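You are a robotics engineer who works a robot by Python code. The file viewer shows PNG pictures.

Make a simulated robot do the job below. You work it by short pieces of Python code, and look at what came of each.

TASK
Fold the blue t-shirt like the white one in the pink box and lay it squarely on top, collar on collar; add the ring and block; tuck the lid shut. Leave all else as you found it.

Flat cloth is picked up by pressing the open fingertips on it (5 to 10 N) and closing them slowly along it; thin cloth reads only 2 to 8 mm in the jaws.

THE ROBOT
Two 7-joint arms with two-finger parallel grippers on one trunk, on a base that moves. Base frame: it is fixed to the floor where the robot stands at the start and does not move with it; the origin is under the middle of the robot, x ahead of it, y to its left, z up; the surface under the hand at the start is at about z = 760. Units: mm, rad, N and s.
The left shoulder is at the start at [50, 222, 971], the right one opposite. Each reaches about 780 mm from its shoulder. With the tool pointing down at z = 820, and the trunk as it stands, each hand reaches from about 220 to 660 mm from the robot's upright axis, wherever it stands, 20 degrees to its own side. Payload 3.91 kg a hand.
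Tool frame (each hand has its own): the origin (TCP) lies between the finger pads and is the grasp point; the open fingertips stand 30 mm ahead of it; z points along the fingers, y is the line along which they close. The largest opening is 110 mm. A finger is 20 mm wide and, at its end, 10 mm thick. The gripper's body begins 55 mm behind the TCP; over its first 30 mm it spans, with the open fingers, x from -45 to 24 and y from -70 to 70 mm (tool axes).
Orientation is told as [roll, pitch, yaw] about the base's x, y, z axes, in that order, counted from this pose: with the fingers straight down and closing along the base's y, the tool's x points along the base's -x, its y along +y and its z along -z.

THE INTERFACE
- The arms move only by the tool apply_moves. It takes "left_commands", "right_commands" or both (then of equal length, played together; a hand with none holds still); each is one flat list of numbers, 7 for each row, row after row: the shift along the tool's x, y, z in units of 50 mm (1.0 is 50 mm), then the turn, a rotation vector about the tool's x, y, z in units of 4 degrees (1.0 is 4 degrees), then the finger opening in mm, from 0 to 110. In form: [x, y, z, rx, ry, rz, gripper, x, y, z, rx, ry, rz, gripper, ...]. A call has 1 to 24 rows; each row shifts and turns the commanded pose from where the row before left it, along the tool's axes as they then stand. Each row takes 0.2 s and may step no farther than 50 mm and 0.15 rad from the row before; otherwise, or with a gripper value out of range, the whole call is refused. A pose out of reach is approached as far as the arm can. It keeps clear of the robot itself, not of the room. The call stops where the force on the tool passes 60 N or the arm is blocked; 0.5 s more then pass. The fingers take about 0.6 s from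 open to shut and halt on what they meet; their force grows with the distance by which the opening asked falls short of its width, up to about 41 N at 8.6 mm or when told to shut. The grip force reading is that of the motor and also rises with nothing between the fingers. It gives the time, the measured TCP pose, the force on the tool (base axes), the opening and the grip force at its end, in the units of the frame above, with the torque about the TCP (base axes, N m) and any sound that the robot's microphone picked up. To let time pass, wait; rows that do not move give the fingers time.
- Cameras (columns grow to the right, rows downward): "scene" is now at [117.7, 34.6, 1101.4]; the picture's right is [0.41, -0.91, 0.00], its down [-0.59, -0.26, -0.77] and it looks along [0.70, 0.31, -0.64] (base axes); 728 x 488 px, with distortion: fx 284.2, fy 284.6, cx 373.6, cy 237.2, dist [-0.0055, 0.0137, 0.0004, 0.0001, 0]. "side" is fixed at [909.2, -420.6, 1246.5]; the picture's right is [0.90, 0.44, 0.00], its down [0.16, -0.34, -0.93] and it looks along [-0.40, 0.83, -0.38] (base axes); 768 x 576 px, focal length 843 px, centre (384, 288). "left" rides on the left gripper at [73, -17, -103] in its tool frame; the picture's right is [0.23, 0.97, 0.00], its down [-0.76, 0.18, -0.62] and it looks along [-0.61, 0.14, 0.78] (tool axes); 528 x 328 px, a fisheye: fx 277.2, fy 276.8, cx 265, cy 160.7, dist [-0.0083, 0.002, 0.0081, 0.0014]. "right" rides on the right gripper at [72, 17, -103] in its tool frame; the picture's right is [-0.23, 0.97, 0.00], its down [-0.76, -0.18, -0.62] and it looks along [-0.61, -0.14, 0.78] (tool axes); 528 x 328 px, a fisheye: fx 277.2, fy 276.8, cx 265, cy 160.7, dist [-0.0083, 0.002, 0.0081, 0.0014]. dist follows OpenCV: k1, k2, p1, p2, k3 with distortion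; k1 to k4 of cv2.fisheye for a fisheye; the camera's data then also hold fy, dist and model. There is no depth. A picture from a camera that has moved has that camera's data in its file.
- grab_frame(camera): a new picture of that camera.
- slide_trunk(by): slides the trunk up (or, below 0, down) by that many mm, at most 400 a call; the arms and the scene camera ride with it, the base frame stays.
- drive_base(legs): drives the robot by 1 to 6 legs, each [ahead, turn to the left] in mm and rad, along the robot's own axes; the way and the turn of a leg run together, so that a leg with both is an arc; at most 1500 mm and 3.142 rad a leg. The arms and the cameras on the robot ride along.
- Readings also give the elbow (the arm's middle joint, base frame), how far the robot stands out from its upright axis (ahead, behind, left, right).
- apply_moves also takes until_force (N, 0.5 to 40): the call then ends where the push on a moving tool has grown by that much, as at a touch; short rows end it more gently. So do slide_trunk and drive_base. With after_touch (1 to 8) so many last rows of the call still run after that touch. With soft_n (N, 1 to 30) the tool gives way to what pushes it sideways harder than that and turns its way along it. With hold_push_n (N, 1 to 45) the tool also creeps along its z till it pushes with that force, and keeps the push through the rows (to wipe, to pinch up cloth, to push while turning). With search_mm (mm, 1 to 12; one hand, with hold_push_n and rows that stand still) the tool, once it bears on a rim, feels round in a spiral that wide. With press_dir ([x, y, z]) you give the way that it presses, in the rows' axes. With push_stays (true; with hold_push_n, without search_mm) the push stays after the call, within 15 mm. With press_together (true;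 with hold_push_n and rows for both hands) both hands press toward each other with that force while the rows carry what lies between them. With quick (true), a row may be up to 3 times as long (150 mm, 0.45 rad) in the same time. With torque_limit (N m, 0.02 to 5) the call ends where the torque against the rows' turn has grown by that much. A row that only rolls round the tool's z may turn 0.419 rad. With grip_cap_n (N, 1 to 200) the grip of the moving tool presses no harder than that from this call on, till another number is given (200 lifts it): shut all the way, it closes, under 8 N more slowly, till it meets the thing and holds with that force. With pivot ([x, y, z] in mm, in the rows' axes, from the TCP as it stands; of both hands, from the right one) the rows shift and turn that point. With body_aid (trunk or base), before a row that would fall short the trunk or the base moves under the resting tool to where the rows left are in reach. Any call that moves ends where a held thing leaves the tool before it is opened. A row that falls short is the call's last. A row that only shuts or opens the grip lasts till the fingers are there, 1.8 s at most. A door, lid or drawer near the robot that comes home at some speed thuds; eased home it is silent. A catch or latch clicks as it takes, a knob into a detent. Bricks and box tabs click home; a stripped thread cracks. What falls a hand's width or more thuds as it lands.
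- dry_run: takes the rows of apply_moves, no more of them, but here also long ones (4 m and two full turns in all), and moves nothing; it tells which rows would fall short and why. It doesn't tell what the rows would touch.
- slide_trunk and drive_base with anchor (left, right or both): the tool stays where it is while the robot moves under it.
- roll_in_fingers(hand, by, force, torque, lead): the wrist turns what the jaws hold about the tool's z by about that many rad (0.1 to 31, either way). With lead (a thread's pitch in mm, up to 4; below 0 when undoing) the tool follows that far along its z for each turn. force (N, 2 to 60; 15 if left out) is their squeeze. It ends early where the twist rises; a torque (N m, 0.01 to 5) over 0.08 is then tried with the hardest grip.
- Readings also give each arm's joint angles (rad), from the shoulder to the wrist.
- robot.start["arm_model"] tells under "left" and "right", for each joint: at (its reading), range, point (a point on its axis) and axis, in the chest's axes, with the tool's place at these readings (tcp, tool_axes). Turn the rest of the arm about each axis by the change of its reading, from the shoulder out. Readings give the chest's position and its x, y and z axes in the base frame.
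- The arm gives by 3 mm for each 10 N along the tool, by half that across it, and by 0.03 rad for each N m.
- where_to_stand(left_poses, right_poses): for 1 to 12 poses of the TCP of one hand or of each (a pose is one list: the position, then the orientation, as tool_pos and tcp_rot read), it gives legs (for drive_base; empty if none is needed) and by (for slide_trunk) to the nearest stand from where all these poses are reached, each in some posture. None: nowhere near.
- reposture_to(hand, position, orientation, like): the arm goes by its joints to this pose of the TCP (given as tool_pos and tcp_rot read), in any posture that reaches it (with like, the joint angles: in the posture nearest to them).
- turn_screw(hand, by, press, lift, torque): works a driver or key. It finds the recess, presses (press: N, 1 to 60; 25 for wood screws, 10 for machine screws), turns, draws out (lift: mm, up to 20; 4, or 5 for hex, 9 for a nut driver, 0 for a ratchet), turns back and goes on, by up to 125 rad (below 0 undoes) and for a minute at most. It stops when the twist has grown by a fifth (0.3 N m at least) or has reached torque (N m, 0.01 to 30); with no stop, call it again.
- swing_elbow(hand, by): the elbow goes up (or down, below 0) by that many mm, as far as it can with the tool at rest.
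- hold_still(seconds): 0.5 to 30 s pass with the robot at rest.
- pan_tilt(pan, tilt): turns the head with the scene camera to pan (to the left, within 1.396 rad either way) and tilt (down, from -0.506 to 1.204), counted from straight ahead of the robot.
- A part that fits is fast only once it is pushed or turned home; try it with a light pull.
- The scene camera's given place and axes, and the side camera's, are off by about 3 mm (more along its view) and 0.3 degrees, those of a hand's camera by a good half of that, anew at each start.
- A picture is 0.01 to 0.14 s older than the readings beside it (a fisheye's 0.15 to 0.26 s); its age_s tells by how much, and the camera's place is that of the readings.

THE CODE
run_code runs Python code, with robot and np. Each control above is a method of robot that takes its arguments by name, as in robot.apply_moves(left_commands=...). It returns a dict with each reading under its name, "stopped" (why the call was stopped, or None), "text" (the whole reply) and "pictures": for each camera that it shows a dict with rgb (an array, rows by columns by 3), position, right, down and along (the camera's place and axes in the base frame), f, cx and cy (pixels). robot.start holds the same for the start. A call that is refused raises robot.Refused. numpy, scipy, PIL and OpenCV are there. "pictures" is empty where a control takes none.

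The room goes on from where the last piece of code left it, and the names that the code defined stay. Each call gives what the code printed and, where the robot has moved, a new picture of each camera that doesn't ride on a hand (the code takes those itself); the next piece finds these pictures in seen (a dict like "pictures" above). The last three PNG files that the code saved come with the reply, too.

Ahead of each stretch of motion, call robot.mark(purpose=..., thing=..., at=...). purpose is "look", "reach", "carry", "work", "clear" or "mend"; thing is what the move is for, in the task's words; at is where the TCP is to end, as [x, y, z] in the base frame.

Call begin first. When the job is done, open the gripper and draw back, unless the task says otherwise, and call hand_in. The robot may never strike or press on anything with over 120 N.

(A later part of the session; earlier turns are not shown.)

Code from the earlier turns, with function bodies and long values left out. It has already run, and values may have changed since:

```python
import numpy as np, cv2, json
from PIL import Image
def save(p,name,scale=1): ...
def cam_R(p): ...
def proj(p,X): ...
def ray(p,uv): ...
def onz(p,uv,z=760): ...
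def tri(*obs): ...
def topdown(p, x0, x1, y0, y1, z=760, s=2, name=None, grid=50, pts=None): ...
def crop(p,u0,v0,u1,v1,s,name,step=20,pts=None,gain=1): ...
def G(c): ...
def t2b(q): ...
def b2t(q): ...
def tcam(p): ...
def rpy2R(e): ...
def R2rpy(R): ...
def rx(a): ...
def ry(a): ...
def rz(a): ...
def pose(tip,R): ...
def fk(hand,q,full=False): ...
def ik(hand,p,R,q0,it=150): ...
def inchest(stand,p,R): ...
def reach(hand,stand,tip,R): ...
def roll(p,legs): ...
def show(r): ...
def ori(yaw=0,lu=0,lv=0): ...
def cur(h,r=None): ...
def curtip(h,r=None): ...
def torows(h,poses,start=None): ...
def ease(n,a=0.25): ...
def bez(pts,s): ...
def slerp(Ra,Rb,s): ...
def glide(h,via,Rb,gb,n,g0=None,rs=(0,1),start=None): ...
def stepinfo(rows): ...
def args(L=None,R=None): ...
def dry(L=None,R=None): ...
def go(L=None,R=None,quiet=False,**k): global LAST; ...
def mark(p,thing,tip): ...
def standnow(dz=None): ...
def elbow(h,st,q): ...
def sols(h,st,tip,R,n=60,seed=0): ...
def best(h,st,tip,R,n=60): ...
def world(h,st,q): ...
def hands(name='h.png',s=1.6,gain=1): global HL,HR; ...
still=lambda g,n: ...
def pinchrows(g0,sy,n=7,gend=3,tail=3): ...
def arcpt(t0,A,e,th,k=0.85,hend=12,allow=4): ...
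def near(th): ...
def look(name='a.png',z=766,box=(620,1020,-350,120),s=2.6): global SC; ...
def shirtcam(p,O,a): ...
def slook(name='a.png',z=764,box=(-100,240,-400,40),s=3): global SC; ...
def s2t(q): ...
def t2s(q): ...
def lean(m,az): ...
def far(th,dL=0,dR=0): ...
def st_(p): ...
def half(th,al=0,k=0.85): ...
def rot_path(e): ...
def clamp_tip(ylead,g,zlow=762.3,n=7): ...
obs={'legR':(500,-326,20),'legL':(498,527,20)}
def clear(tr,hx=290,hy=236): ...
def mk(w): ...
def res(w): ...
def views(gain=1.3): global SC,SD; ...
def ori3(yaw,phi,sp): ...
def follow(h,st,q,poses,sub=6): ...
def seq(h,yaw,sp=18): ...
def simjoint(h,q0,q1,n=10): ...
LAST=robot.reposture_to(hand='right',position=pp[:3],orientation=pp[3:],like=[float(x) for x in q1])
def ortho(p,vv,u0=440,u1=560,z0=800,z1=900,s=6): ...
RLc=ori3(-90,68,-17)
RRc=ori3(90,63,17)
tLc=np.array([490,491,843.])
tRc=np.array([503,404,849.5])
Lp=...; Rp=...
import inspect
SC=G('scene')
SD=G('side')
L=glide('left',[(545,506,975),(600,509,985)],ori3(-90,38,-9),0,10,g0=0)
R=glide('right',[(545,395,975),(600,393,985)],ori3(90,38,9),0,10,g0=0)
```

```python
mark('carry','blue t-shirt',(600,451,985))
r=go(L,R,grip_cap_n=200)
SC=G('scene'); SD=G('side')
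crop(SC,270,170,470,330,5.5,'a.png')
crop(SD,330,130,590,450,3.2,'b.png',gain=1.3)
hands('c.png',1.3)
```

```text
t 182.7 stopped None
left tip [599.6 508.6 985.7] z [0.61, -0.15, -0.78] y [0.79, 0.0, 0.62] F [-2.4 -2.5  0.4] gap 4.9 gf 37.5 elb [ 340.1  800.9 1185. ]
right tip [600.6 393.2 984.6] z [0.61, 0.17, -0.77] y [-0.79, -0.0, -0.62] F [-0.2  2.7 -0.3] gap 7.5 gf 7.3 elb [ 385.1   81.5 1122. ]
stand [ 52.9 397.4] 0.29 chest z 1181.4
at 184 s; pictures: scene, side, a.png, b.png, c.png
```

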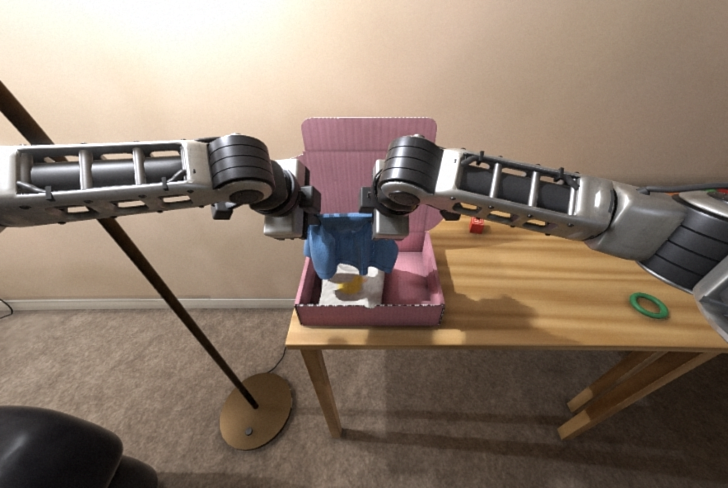

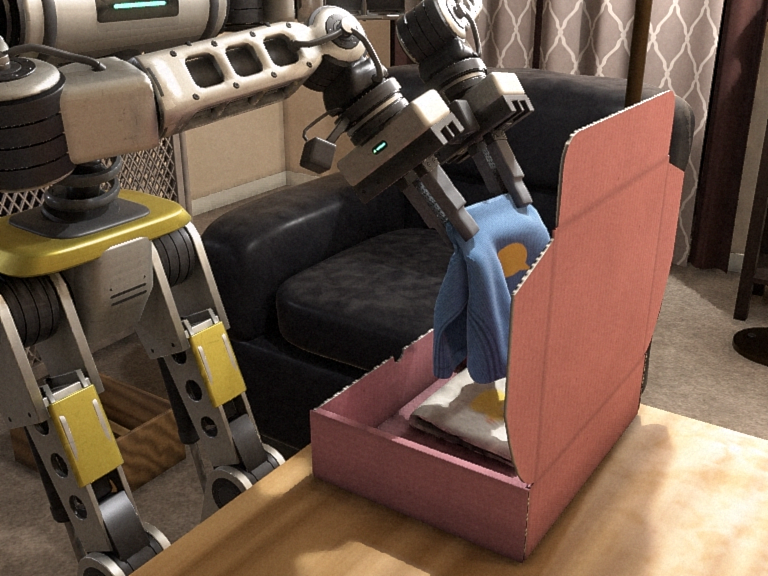

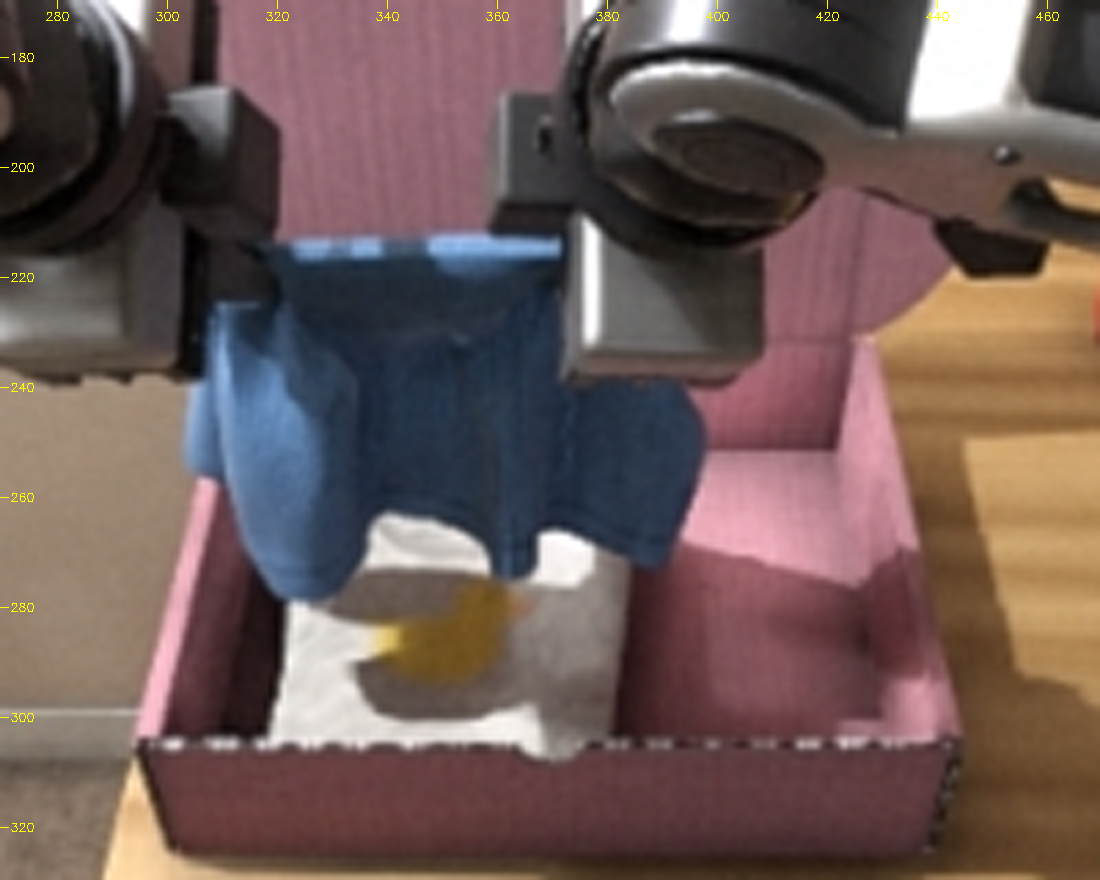

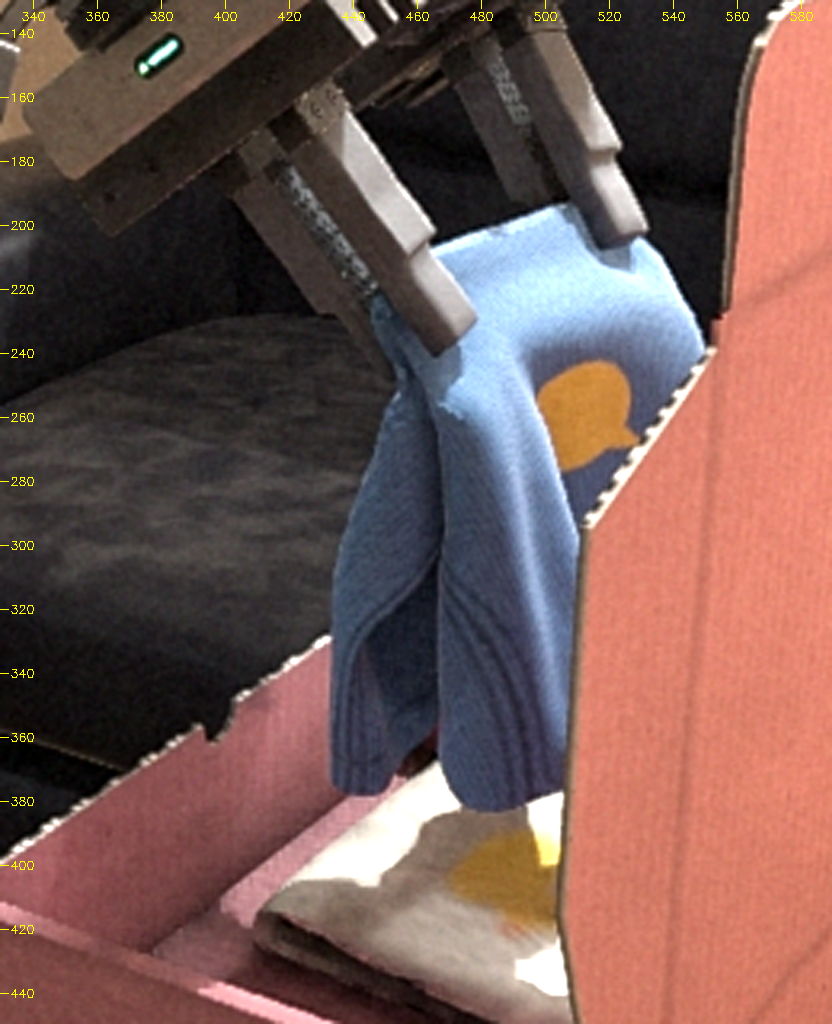

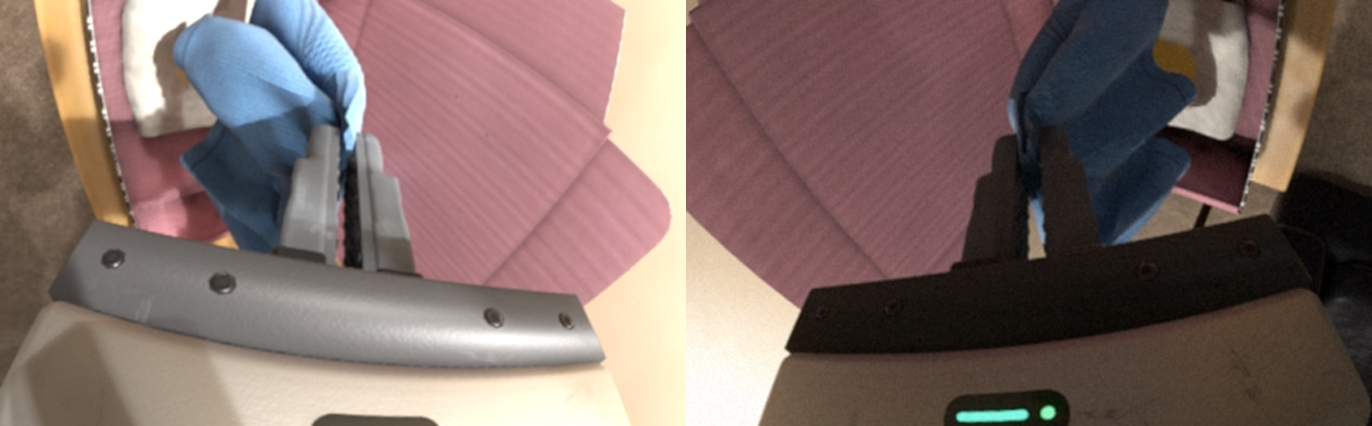

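```python
crop(HL,100,0,330,220,4.5,'a.png',gain=1.0)
crop(HR,220,0,450,220,4.5,'b.png',gain=2.2)
crop(SC,290,200,410,290,9,'c.png',step=10,gain=1.8)
for nm,p in (('SC',SC),('SD',SD),('HL',HL),('HR',HR)): print(nm,b2t(p['position']))
```

```text
SC [ 180.6  395.9 1309.2]
SD [ 961.9 -279.9 1246.5]
HL [ 511.9  601.6 1070.1]
HR [ 512.8  299.6 1068.7]
at 184 s; pictures: a.png, b.png, c.png
```

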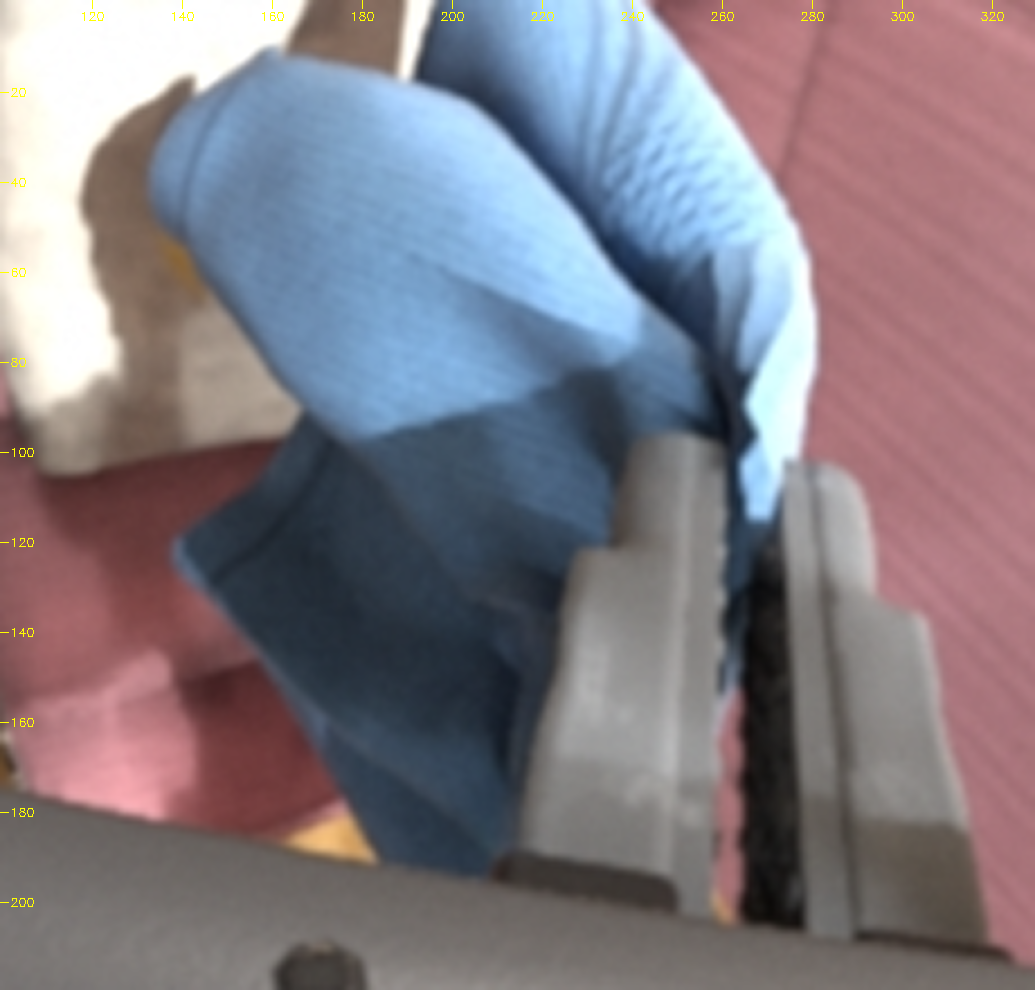

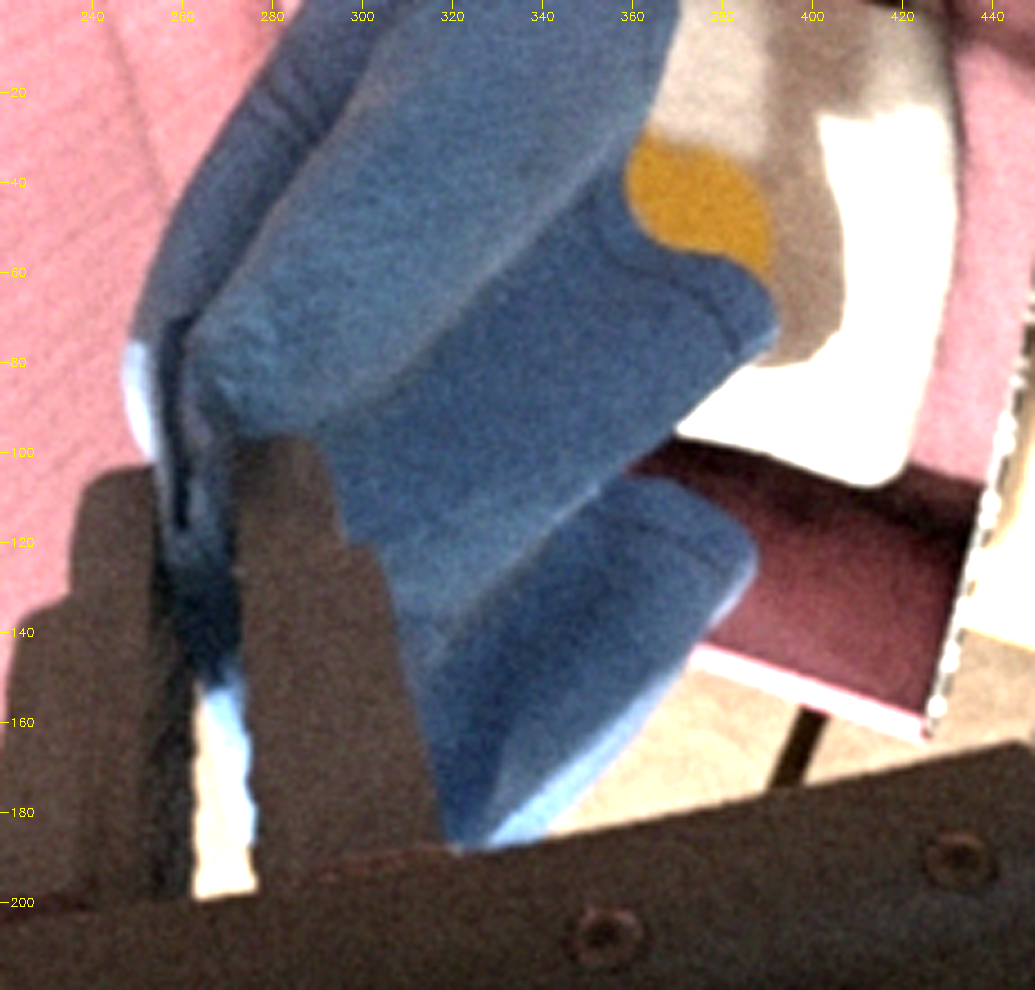

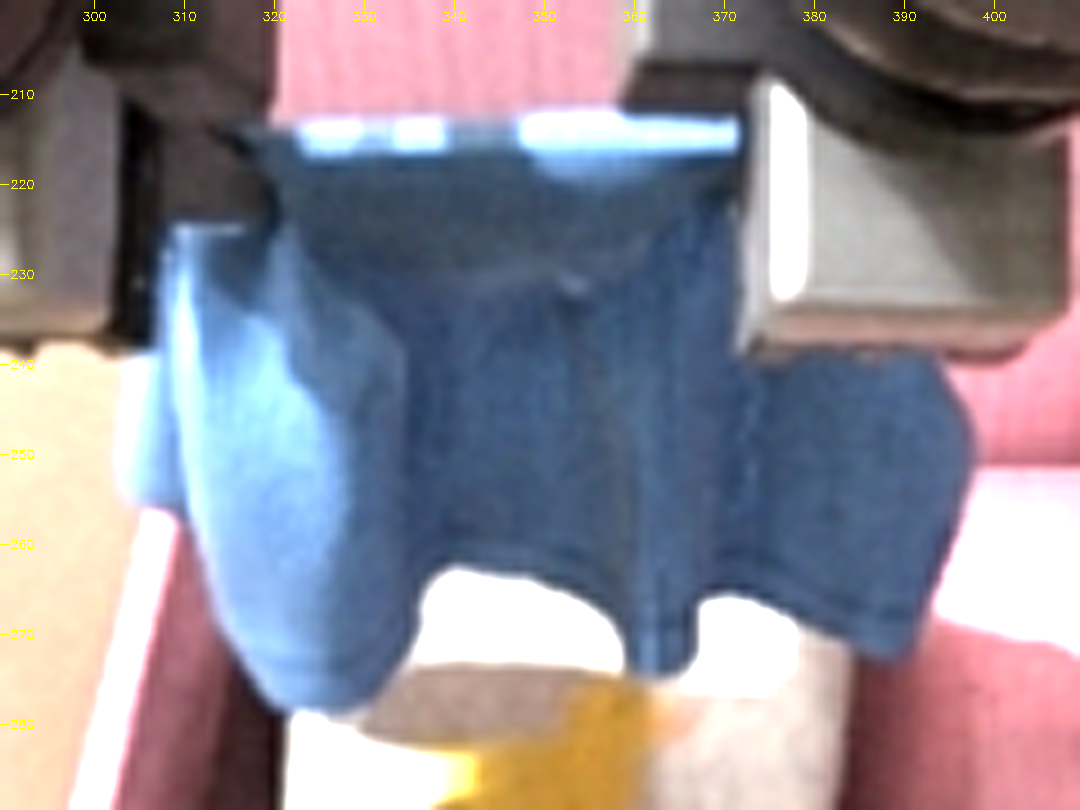

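```python
def T3(*o):
    r=tri(*o)
    if isinstance(r,tuple): return np.round(b2t(r[0])),r[1:]
    return np.round(b2t(r))
print('A',T3((SC,(325,278)),(HL,(134,40)),(HR,(387,122))))
print('B',T3((SC,(362,274)),(HL,(139,122)),(HR,(391,72))))
print('C',T3((SC,(389,272)),(SD,(440,378))))
print('D',T3((SC,(397,250)),(SD,(468,375))))
print('D2',T3((SC,(397,250)),(SD,(433,330))))
for uv in [(337,263),(345,262),(358,268),(370,266),(380,269),(389,272),(310,256),(304,255),(397,250)]:
    print(uv,[np.round(b2t(onz(SC,uv,z))[:2]).tolist() for z in (825,840)])
crop(SD,420,270,520,400,8,'a.png',step=10,gain=1.8)
Image.fromarray(np.clip(cv2.resize(HR['rgb'],None,fx=2.4,fy=2.4,interpolation=cv2.INTER_CUBIC)*2.0,0,255).astype(np.uint8)).save('b.png')
Image.fromarray(np.clip(cv2.resize(HL['rgb'],None,fx=2.4,fy=2.4,interpolation=cv2.INTER_CUBIC)*1.0,0,255).astype(np.uint8)).save('c.png')
```

```text
A (array([566., 499., 851.]), ([4.2, 4.2, 2.1],))
B (array([561., 423., 871.]), ([3.9, 4.3, 0.6],))
C (array([590., 364., 848.]), ([1.4, 1.4],))
D (array([632., 345., 873.]), ([2.2, 2.2],))
D2 (array([592., 348., 909.]), ([4.0, 4.0],))
(337, 263) [[[640.0, 484.0, 825.0]], [[625.0, 481.0, 840.0]]]
(345, 262) [[[643.0, 465.0, 825.0]], [[629.0, 463.0, 840.0]]]
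(358, 268) [[[624.0, 434.0, 825.0]], [[610.0, 433.0, 840.0]]]
(370, 266) [[[630.0, 406.0, 825.0]], [[616.0, 406.0, 840.0]]]
(380, 269) [[[621.0, 383.0, 825.0]], [[608.0, 384.0, 840.0]]]
(389, 272) [[[612.0, 363.0, 825.0]], [[599.0, 364.0, 840.0]]]
(310, 256) [[[662.0, 551.0, 825.0]], [[647.0, 546.0, 840.0]]]
(304, 255) [[[666.0, 566.0, 825.0]], [[651.0, 561.0, 840.0]]]
(397, 250) [[[684.0, 341.0, 825.0]], [[668.0, 342.0, 840.0]]]
at 184 s; pictures: a.png, b.png, c.png
```

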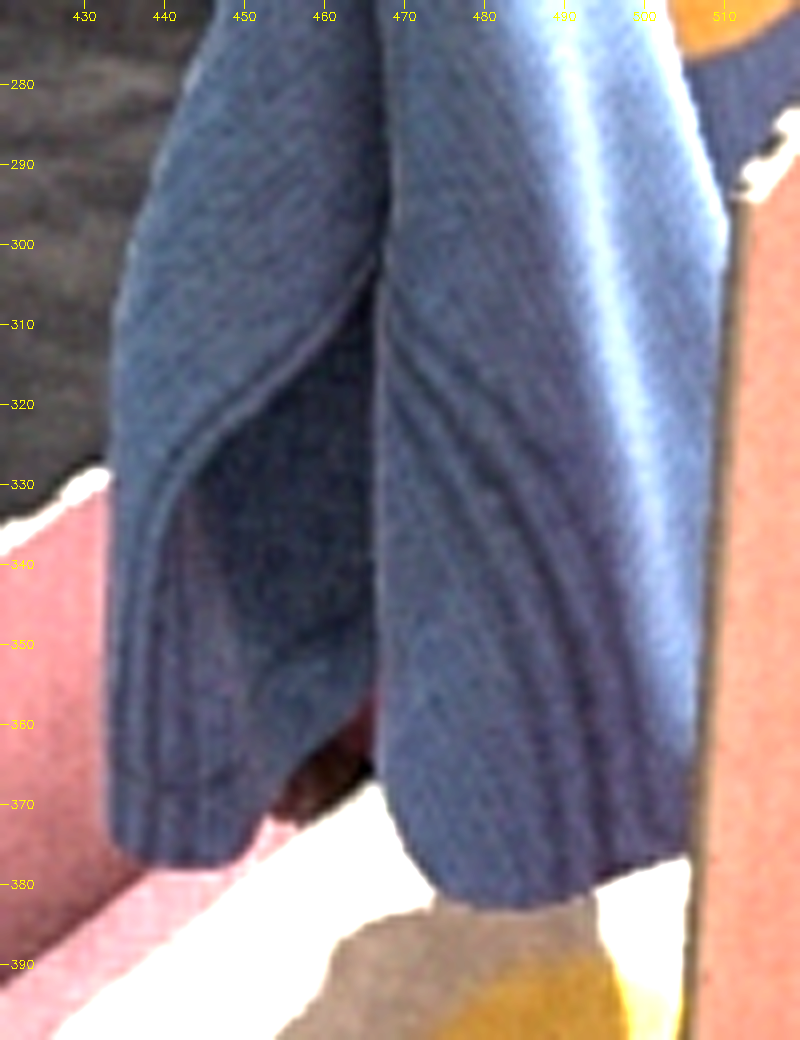

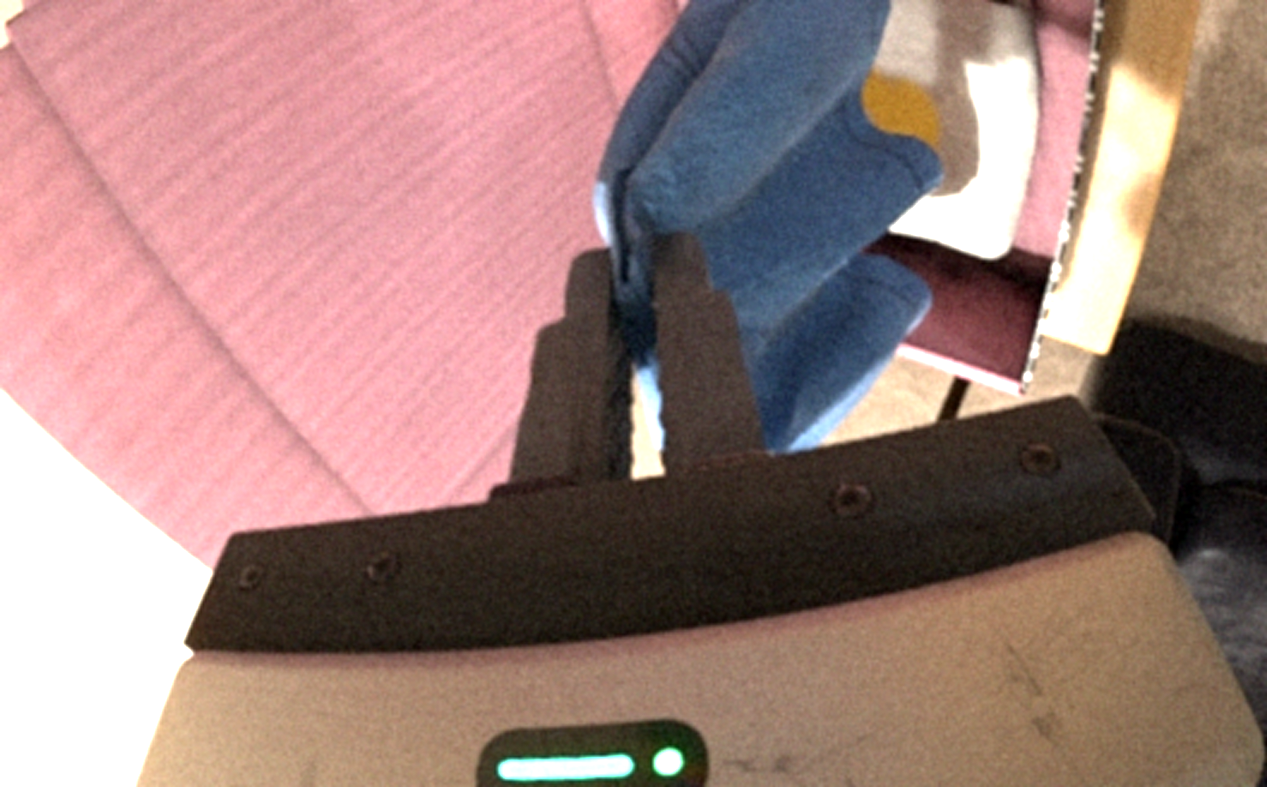

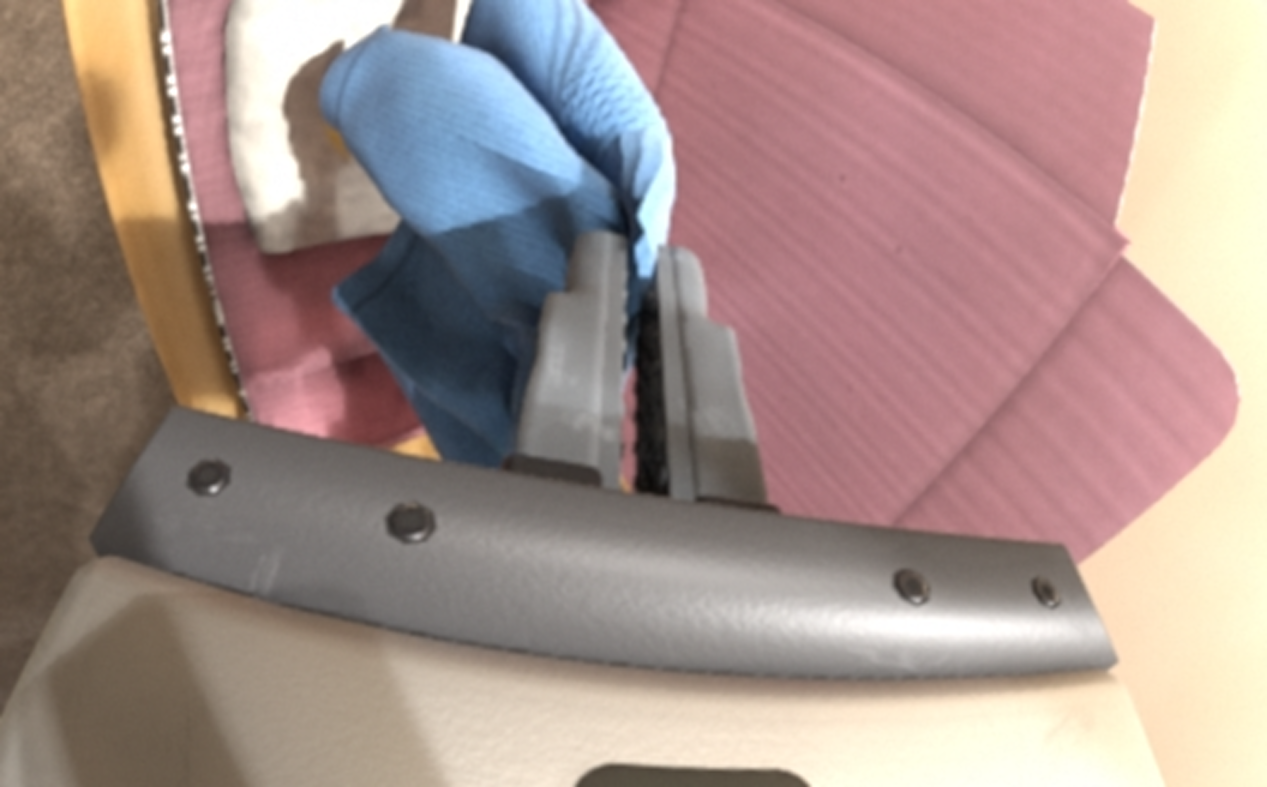

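```python
import linecache,os,glob
ks=[k for k in linecache.cache.keys() if not k.endswith('.py') or 'piece' in k or 'code' in k]
print(len(ks),ks[:5],ks[-3:])
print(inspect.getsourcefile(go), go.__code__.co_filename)
print(os.getcwd(),sorted(os.listdir('.'))[:100])
```

```text
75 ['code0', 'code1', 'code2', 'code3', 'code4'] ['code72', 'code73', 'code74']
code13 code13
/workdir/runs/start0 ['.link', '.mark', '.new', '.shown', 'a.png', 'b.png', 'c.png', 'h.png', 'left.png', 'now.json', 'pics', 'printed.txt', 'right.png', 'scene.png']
at 184 s; pictures: none, as the robot has not moved
```

```python
import json
from PIL import ImageDraw
def loadp(f):
    d=json.load(open(f.replace('.png','.json')));d['rgb']=np.array(Image.open(f).convert('RGB'));return d
sc=sorted(glob.glob('pics/*_scene.png'));print(len(sc),[os.path.basename(f)[:3] for f in sc])
print({k:v for k,v in loadp(sc[10]).items() if k!='rgb'})
sel=sc[4::2][:48]
W=260;H=190
sheet=Image.new('RGB',(W*6,H*8))
for i,f in enumerate(sel):
    im=Image.open(f).convert('RGB').crop((230,150,560,420)).resize((W,H));ImageDraw.Draw(im).text((3,3),os.path.basename(f)[:3],fill=(255,255,0));sheet.paste(im,((i%6)*W,(i//6)*H))
sheet.save('a.png')
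```

```text
92 ['000', '001', '002', '007', '008', '013', '015', '016', '021', '022', '026', '027', '031', '034', '038', '043', '045', '049', '054', '055', '059', '060', '065', '066', '071', '072', '076', '077', '082', '083', '089', '090', '095', '096', '101', '102', '108', '109', '114', '115', '119', '120', '125', '126', '131', '132', '140', '141', '146', '147', '151', '152', '157', '158', '163', '164', '171', '172', '174', '179', '180', '184', '185', '189', '190', '195', '196', '202', '207', '208', '211', '215', '218', '222', '228', '230', '234', '238', '241', '245', '248', '249', '252', '256', '259', '263', '267', '271', '272', '277', '279', '283']
{'position': [425.5, -112.7, 1099.3], 'right': [-0.3428, -0.9394, 0.0], 'down': [-0.6205, 0.2264, -0.7508], 'along': [0.7053, -0.2574, -0.6605], 'f': 284.2, 'cx': 373.6, 'cy': 237.2, 'fy': 284.6, 'dist': [-0.0055, 0.0137, 0.0004, 0.0001, 0], 'model': 'radial', 'age_s': 0.048}
at 184 s; pictures: a.png
```

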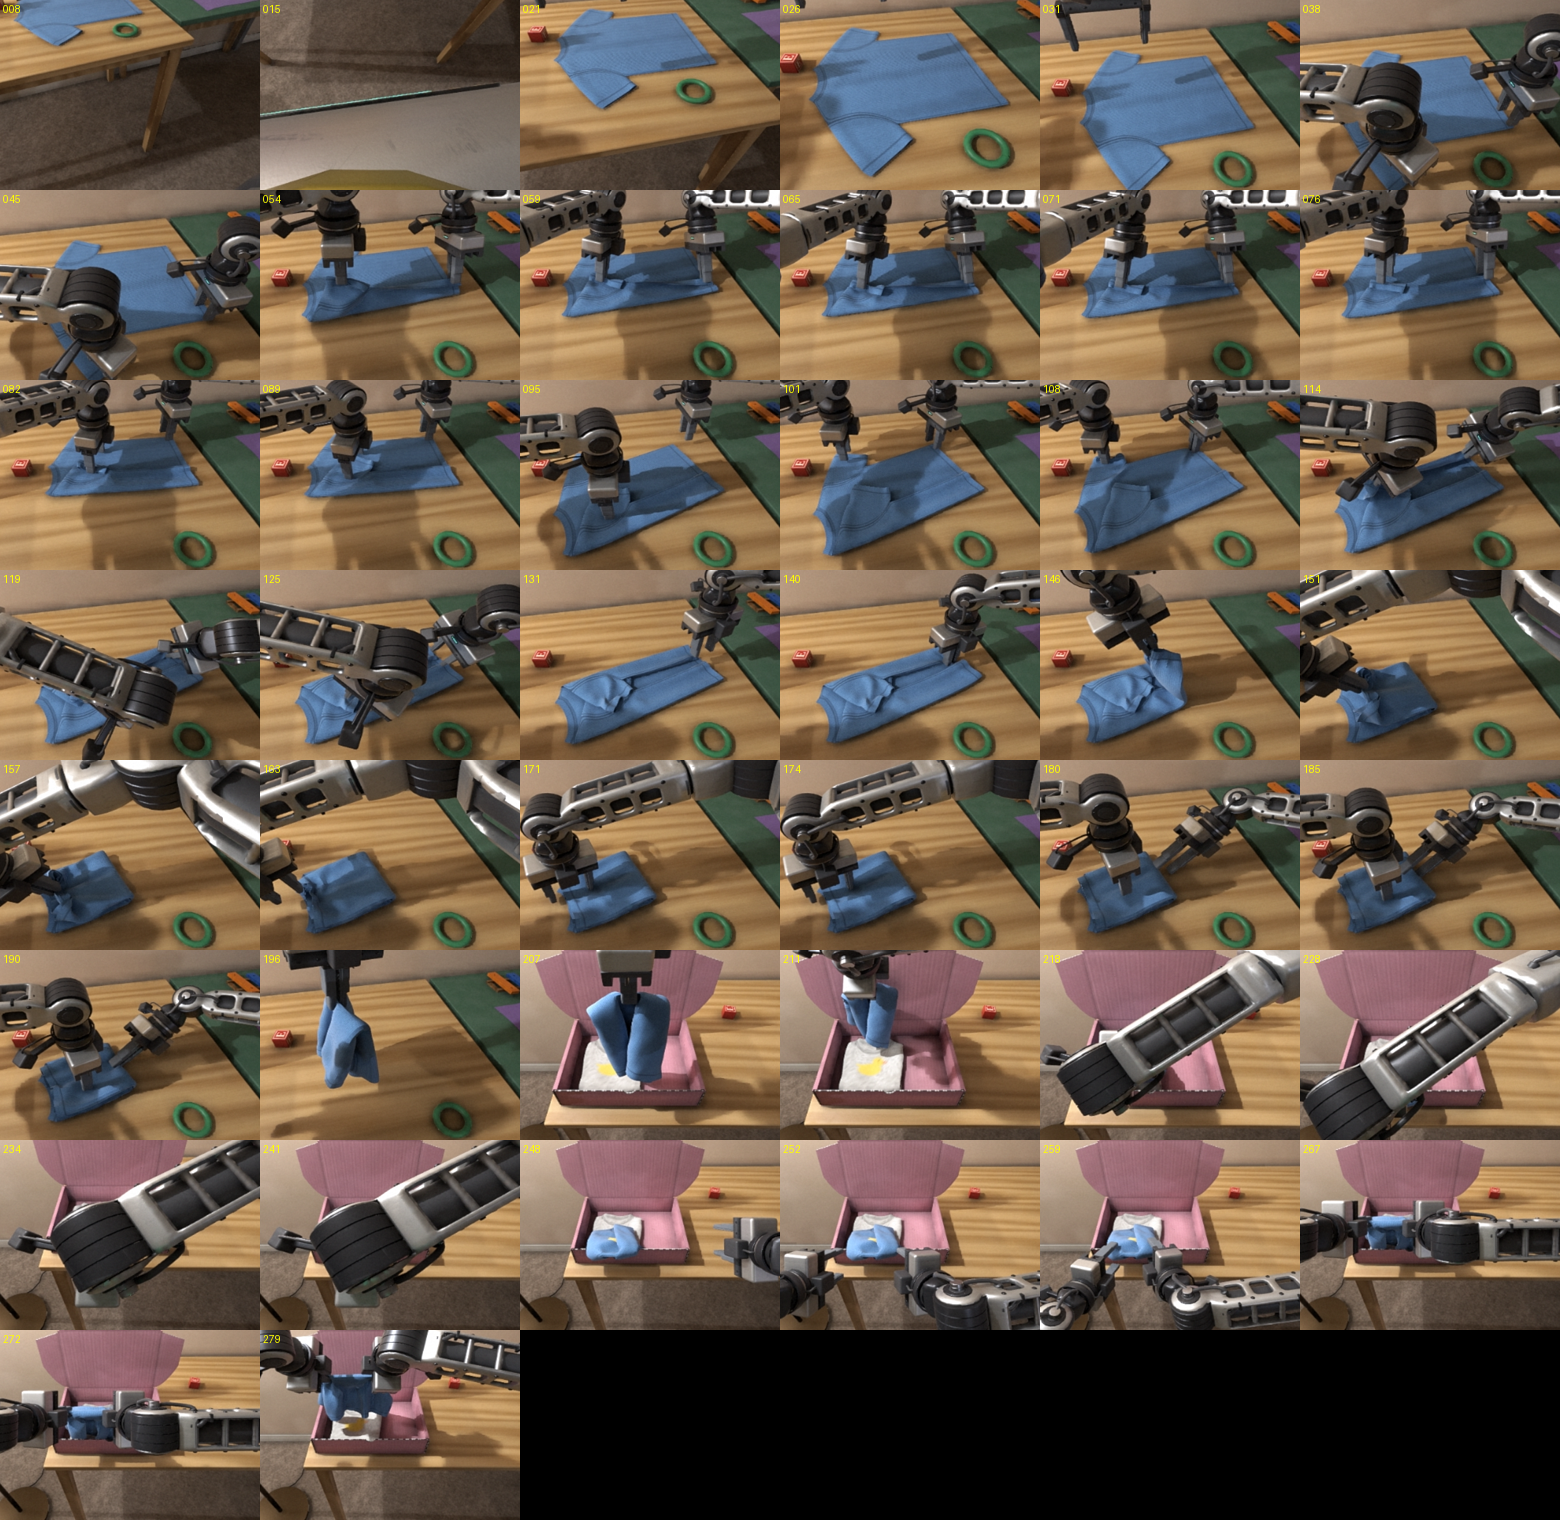

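```python
sd=[f for f in sorted(glob.glob('pics/*_side.png')) if int(os.path.basename(f)[:3])>=200]
print([os.path.basename(f)[:3] for f in sd])
sel=sd[:24]
W=300;H=380
sheet=Image.new('RGB',(W*6,H*4))
for i,f in enumerate(sel):
    a=np.array(Image.open(f).convert('RGB').crop((300,130,570,472)).resize((W,H),Image.BICUBIC)).astype(float)*1.4
    im=Image.fromarray(np.clip(a,0,255).astype(np.uint8));ImageDraw.Draw(im).text((3,3),os.path.basename(f)[:3],fill=(255,255,0));sheet.paste(im,((i%6)*W,(i//6)*H))
sheet.save('a.png')
```

```text
['202', '206', '207', '212', '215', '219', '222', '225', '228', '230', '235', '238', '242', '245', '249', '253', '256', '260', '263', '268', '271', '273', '277', '280', '283']
at 184 s; pictures: a.png
```

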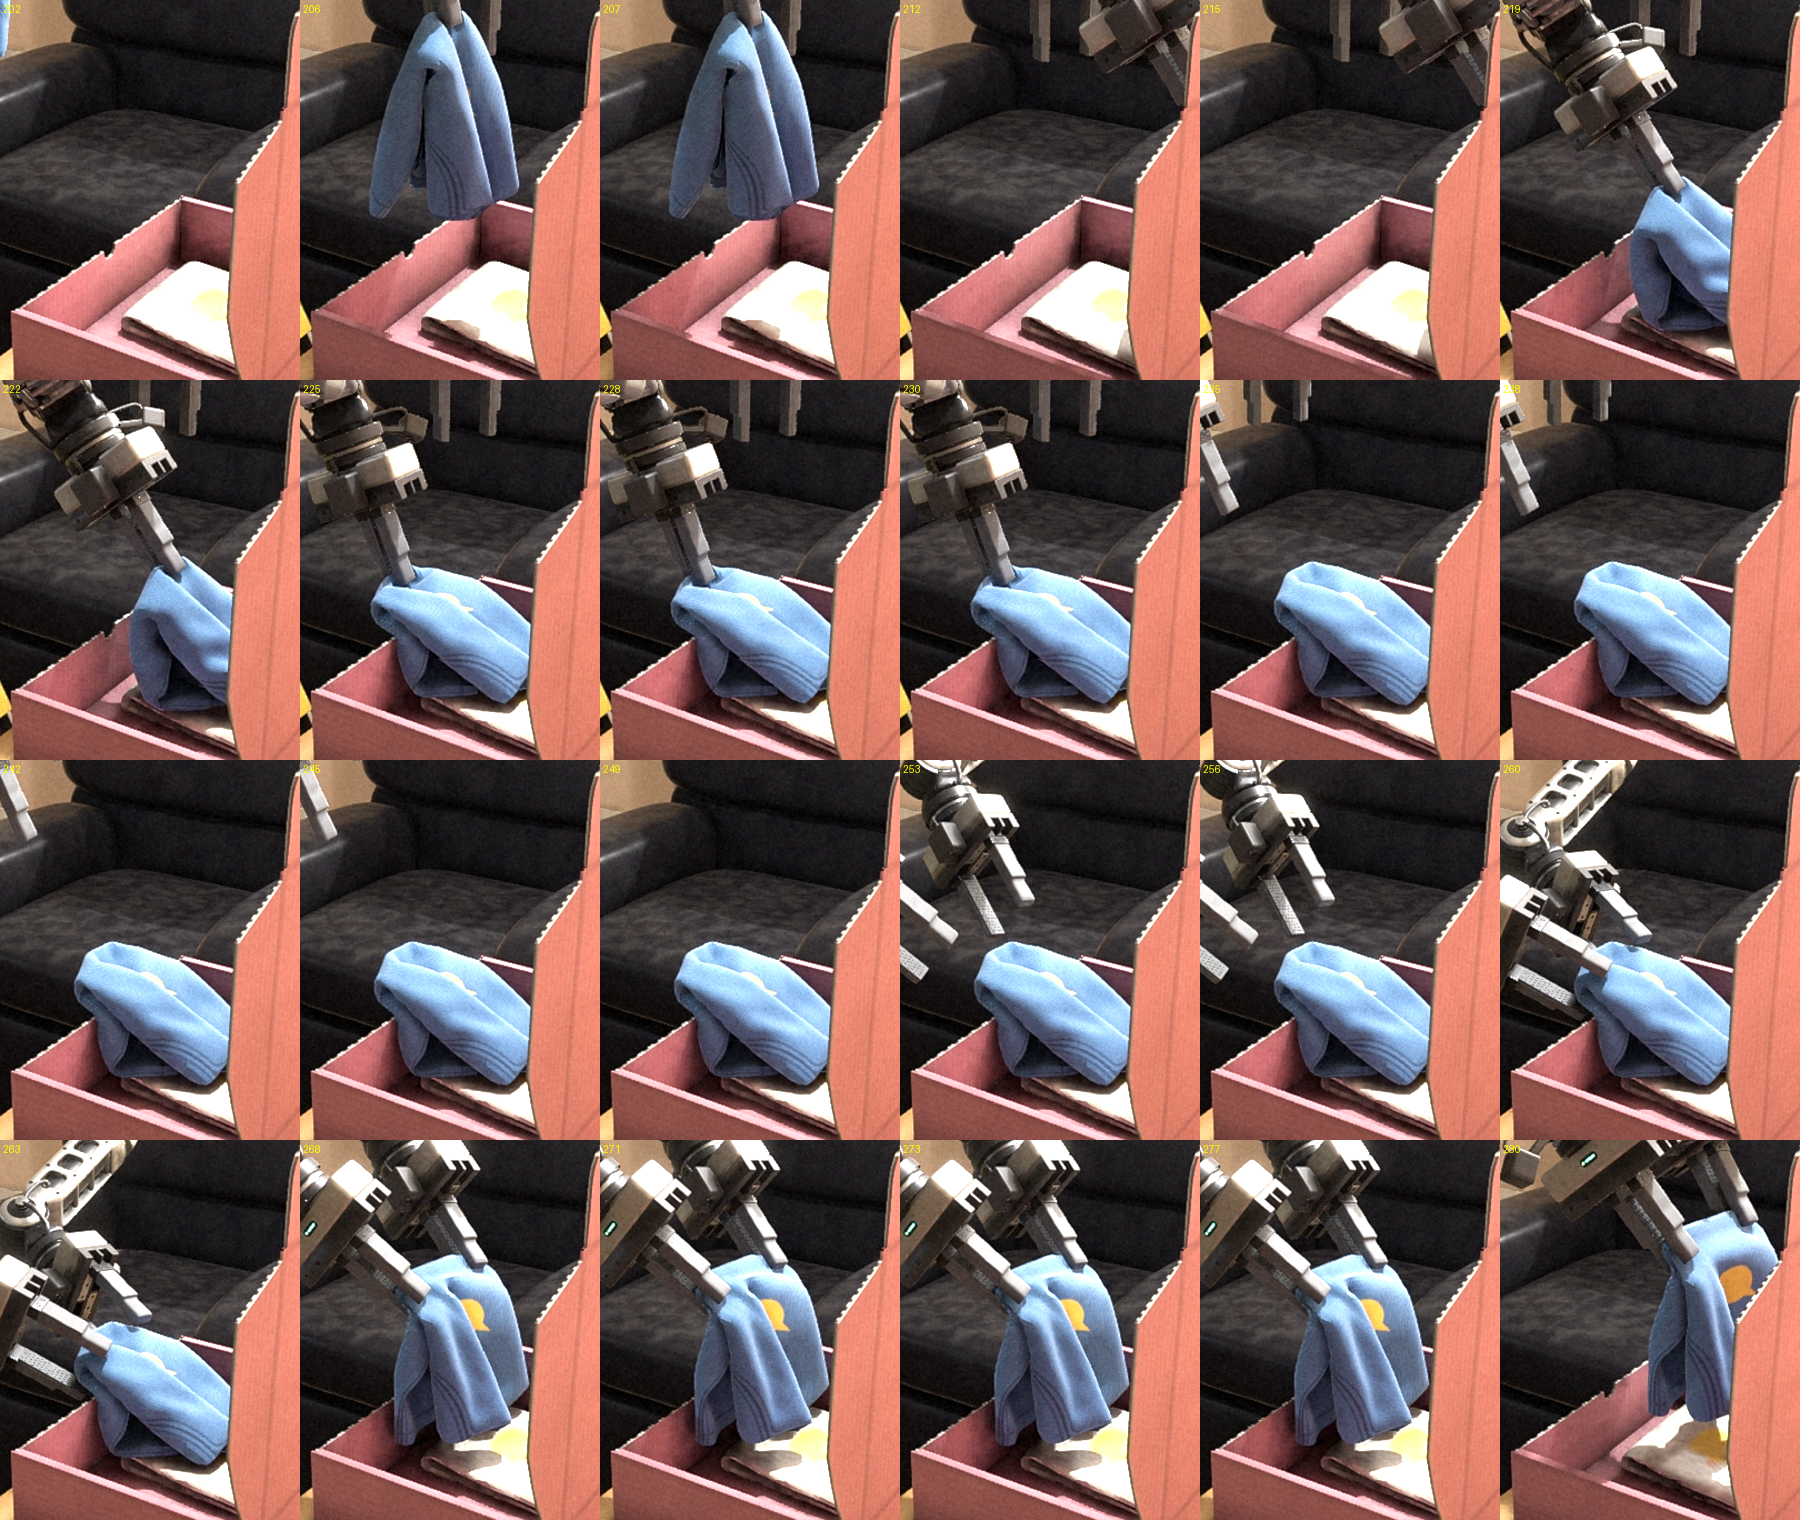

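```python
L=glide('left',[(520,490,1005),(405,453.5,985)],ori3(-90,12,-10),0,13,g0=0)
R=glide('right',[(520,377,1005),(405,340.5,985)],ori3(90,12,10),0,13,g0=0)
kw=args(L,R);print(robot.dry_run(**kw)['text'])
st=standnow();print(st)
for h,P in (('left',L),('right',R)):
    o=follow(h,st,np.array(LAST[h+'_joint angles']),[(curtip(h),cur(h)[1])]+[p[:2] for p in P[3::3]]);print(h,o[-1])
print(obs)
legs=[[0,-np.pi/2],[397,0],[0,np.pi/2-np.radians(0.3)]]
tr=roll((st[0],st[1],np.radians(st[2])),legs);print(tr[49::50],clear(tr))
S0=loadp('pics/000_scene.png');Image.fromarray(S0['rgb']).resize((1092,732)).save('a.png')
```

```text
every row is in reach
(np.float64(56.55457555621989), np.float64(395.09925333219223), np.float64(0.29211197060306315), np.float64(209.9000000000001))
left ([1.73, 0.64, -1.66, 2.27, 1.44, -1.33, 0.06], np.float64(0.0), np.float64(0.0), [353.0, 780.0, 1218.0])
right ([1.73, 0.63, -1.67, 2.27, 1.45, -1.32, 0.08], np.float64(0.0), np.float64(0.0), [357.0, 15.0, 1220.0])
{'legR': (500, -326, 20), 'legL': (498, 527, 20)}
[[ 56.6 395.1  -1.6]
 [ 58.6  -1.9  -1.6]
 [ 58.6  -1.9  -0. ]] {'legR': 169, 'legL': 82}
at 184 s; pictures: scene, side, a.png
```

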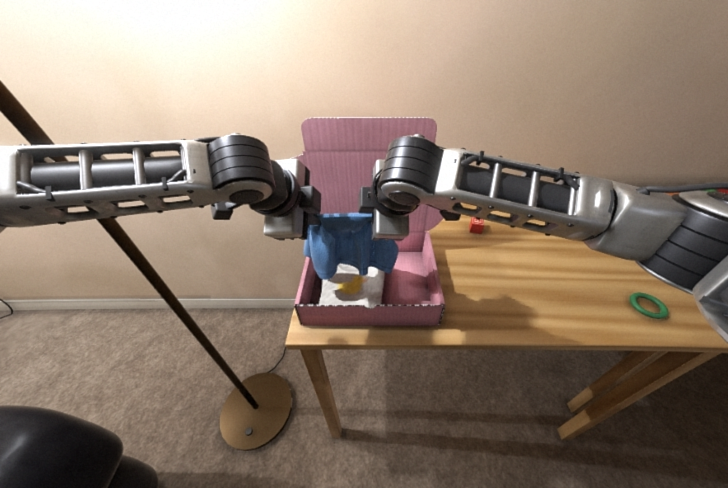

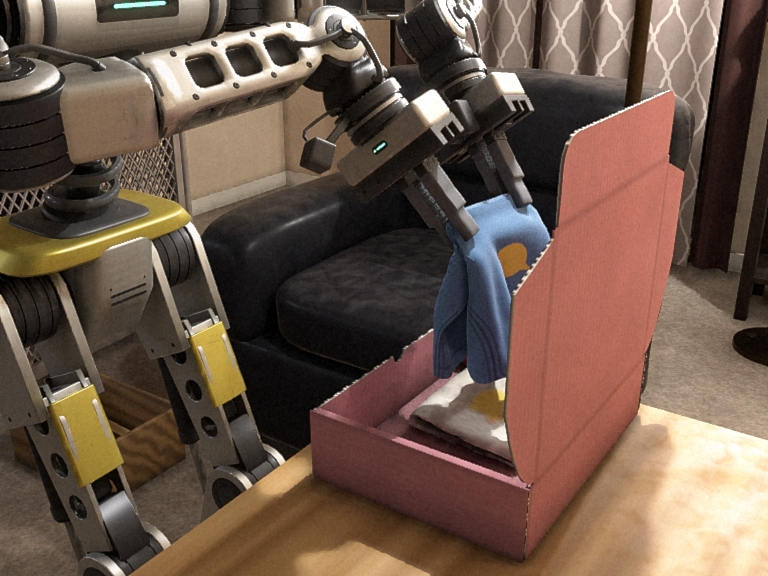

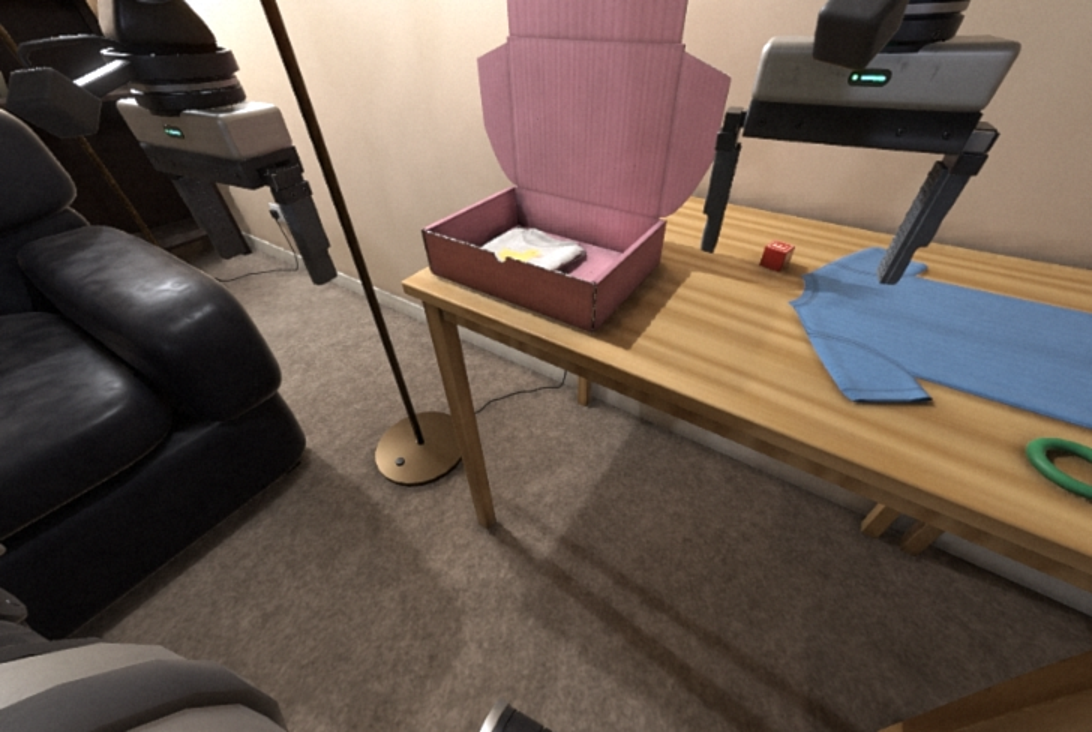

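```python
SD=G('side')
print('crate',np.round(onz(tcam(SD),[(75,505),(190,455),(120,490)],0)))
print('gate',np.round(onz(tcam(SD),[(195,318),(5,385)],0)))
crop(loadp(sorted(glob.glob('pics/*_side.png'))[8]),0,200,400,576,2.6,'a.png',step=40,gain=1.6)
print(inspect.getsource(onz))
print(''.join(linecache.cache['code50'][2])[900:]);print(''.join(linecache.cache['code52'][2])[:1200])
```

```text
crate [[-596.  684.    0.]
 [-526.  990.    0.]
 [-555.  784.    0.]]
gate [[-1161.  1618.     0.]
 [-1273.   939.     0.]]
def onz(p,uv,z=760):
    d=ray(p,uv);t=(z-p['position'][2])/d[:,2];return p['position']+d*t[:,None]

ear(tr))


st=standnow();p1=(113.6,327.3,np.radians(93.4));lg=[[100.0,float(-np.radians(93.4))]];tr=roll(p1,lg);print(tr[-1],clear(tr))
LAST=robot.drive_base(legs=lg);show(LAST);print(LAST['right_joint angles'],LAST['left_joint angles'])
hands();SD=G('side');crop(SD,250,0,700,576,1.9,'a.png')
at 184 s; pictures: a.png
```

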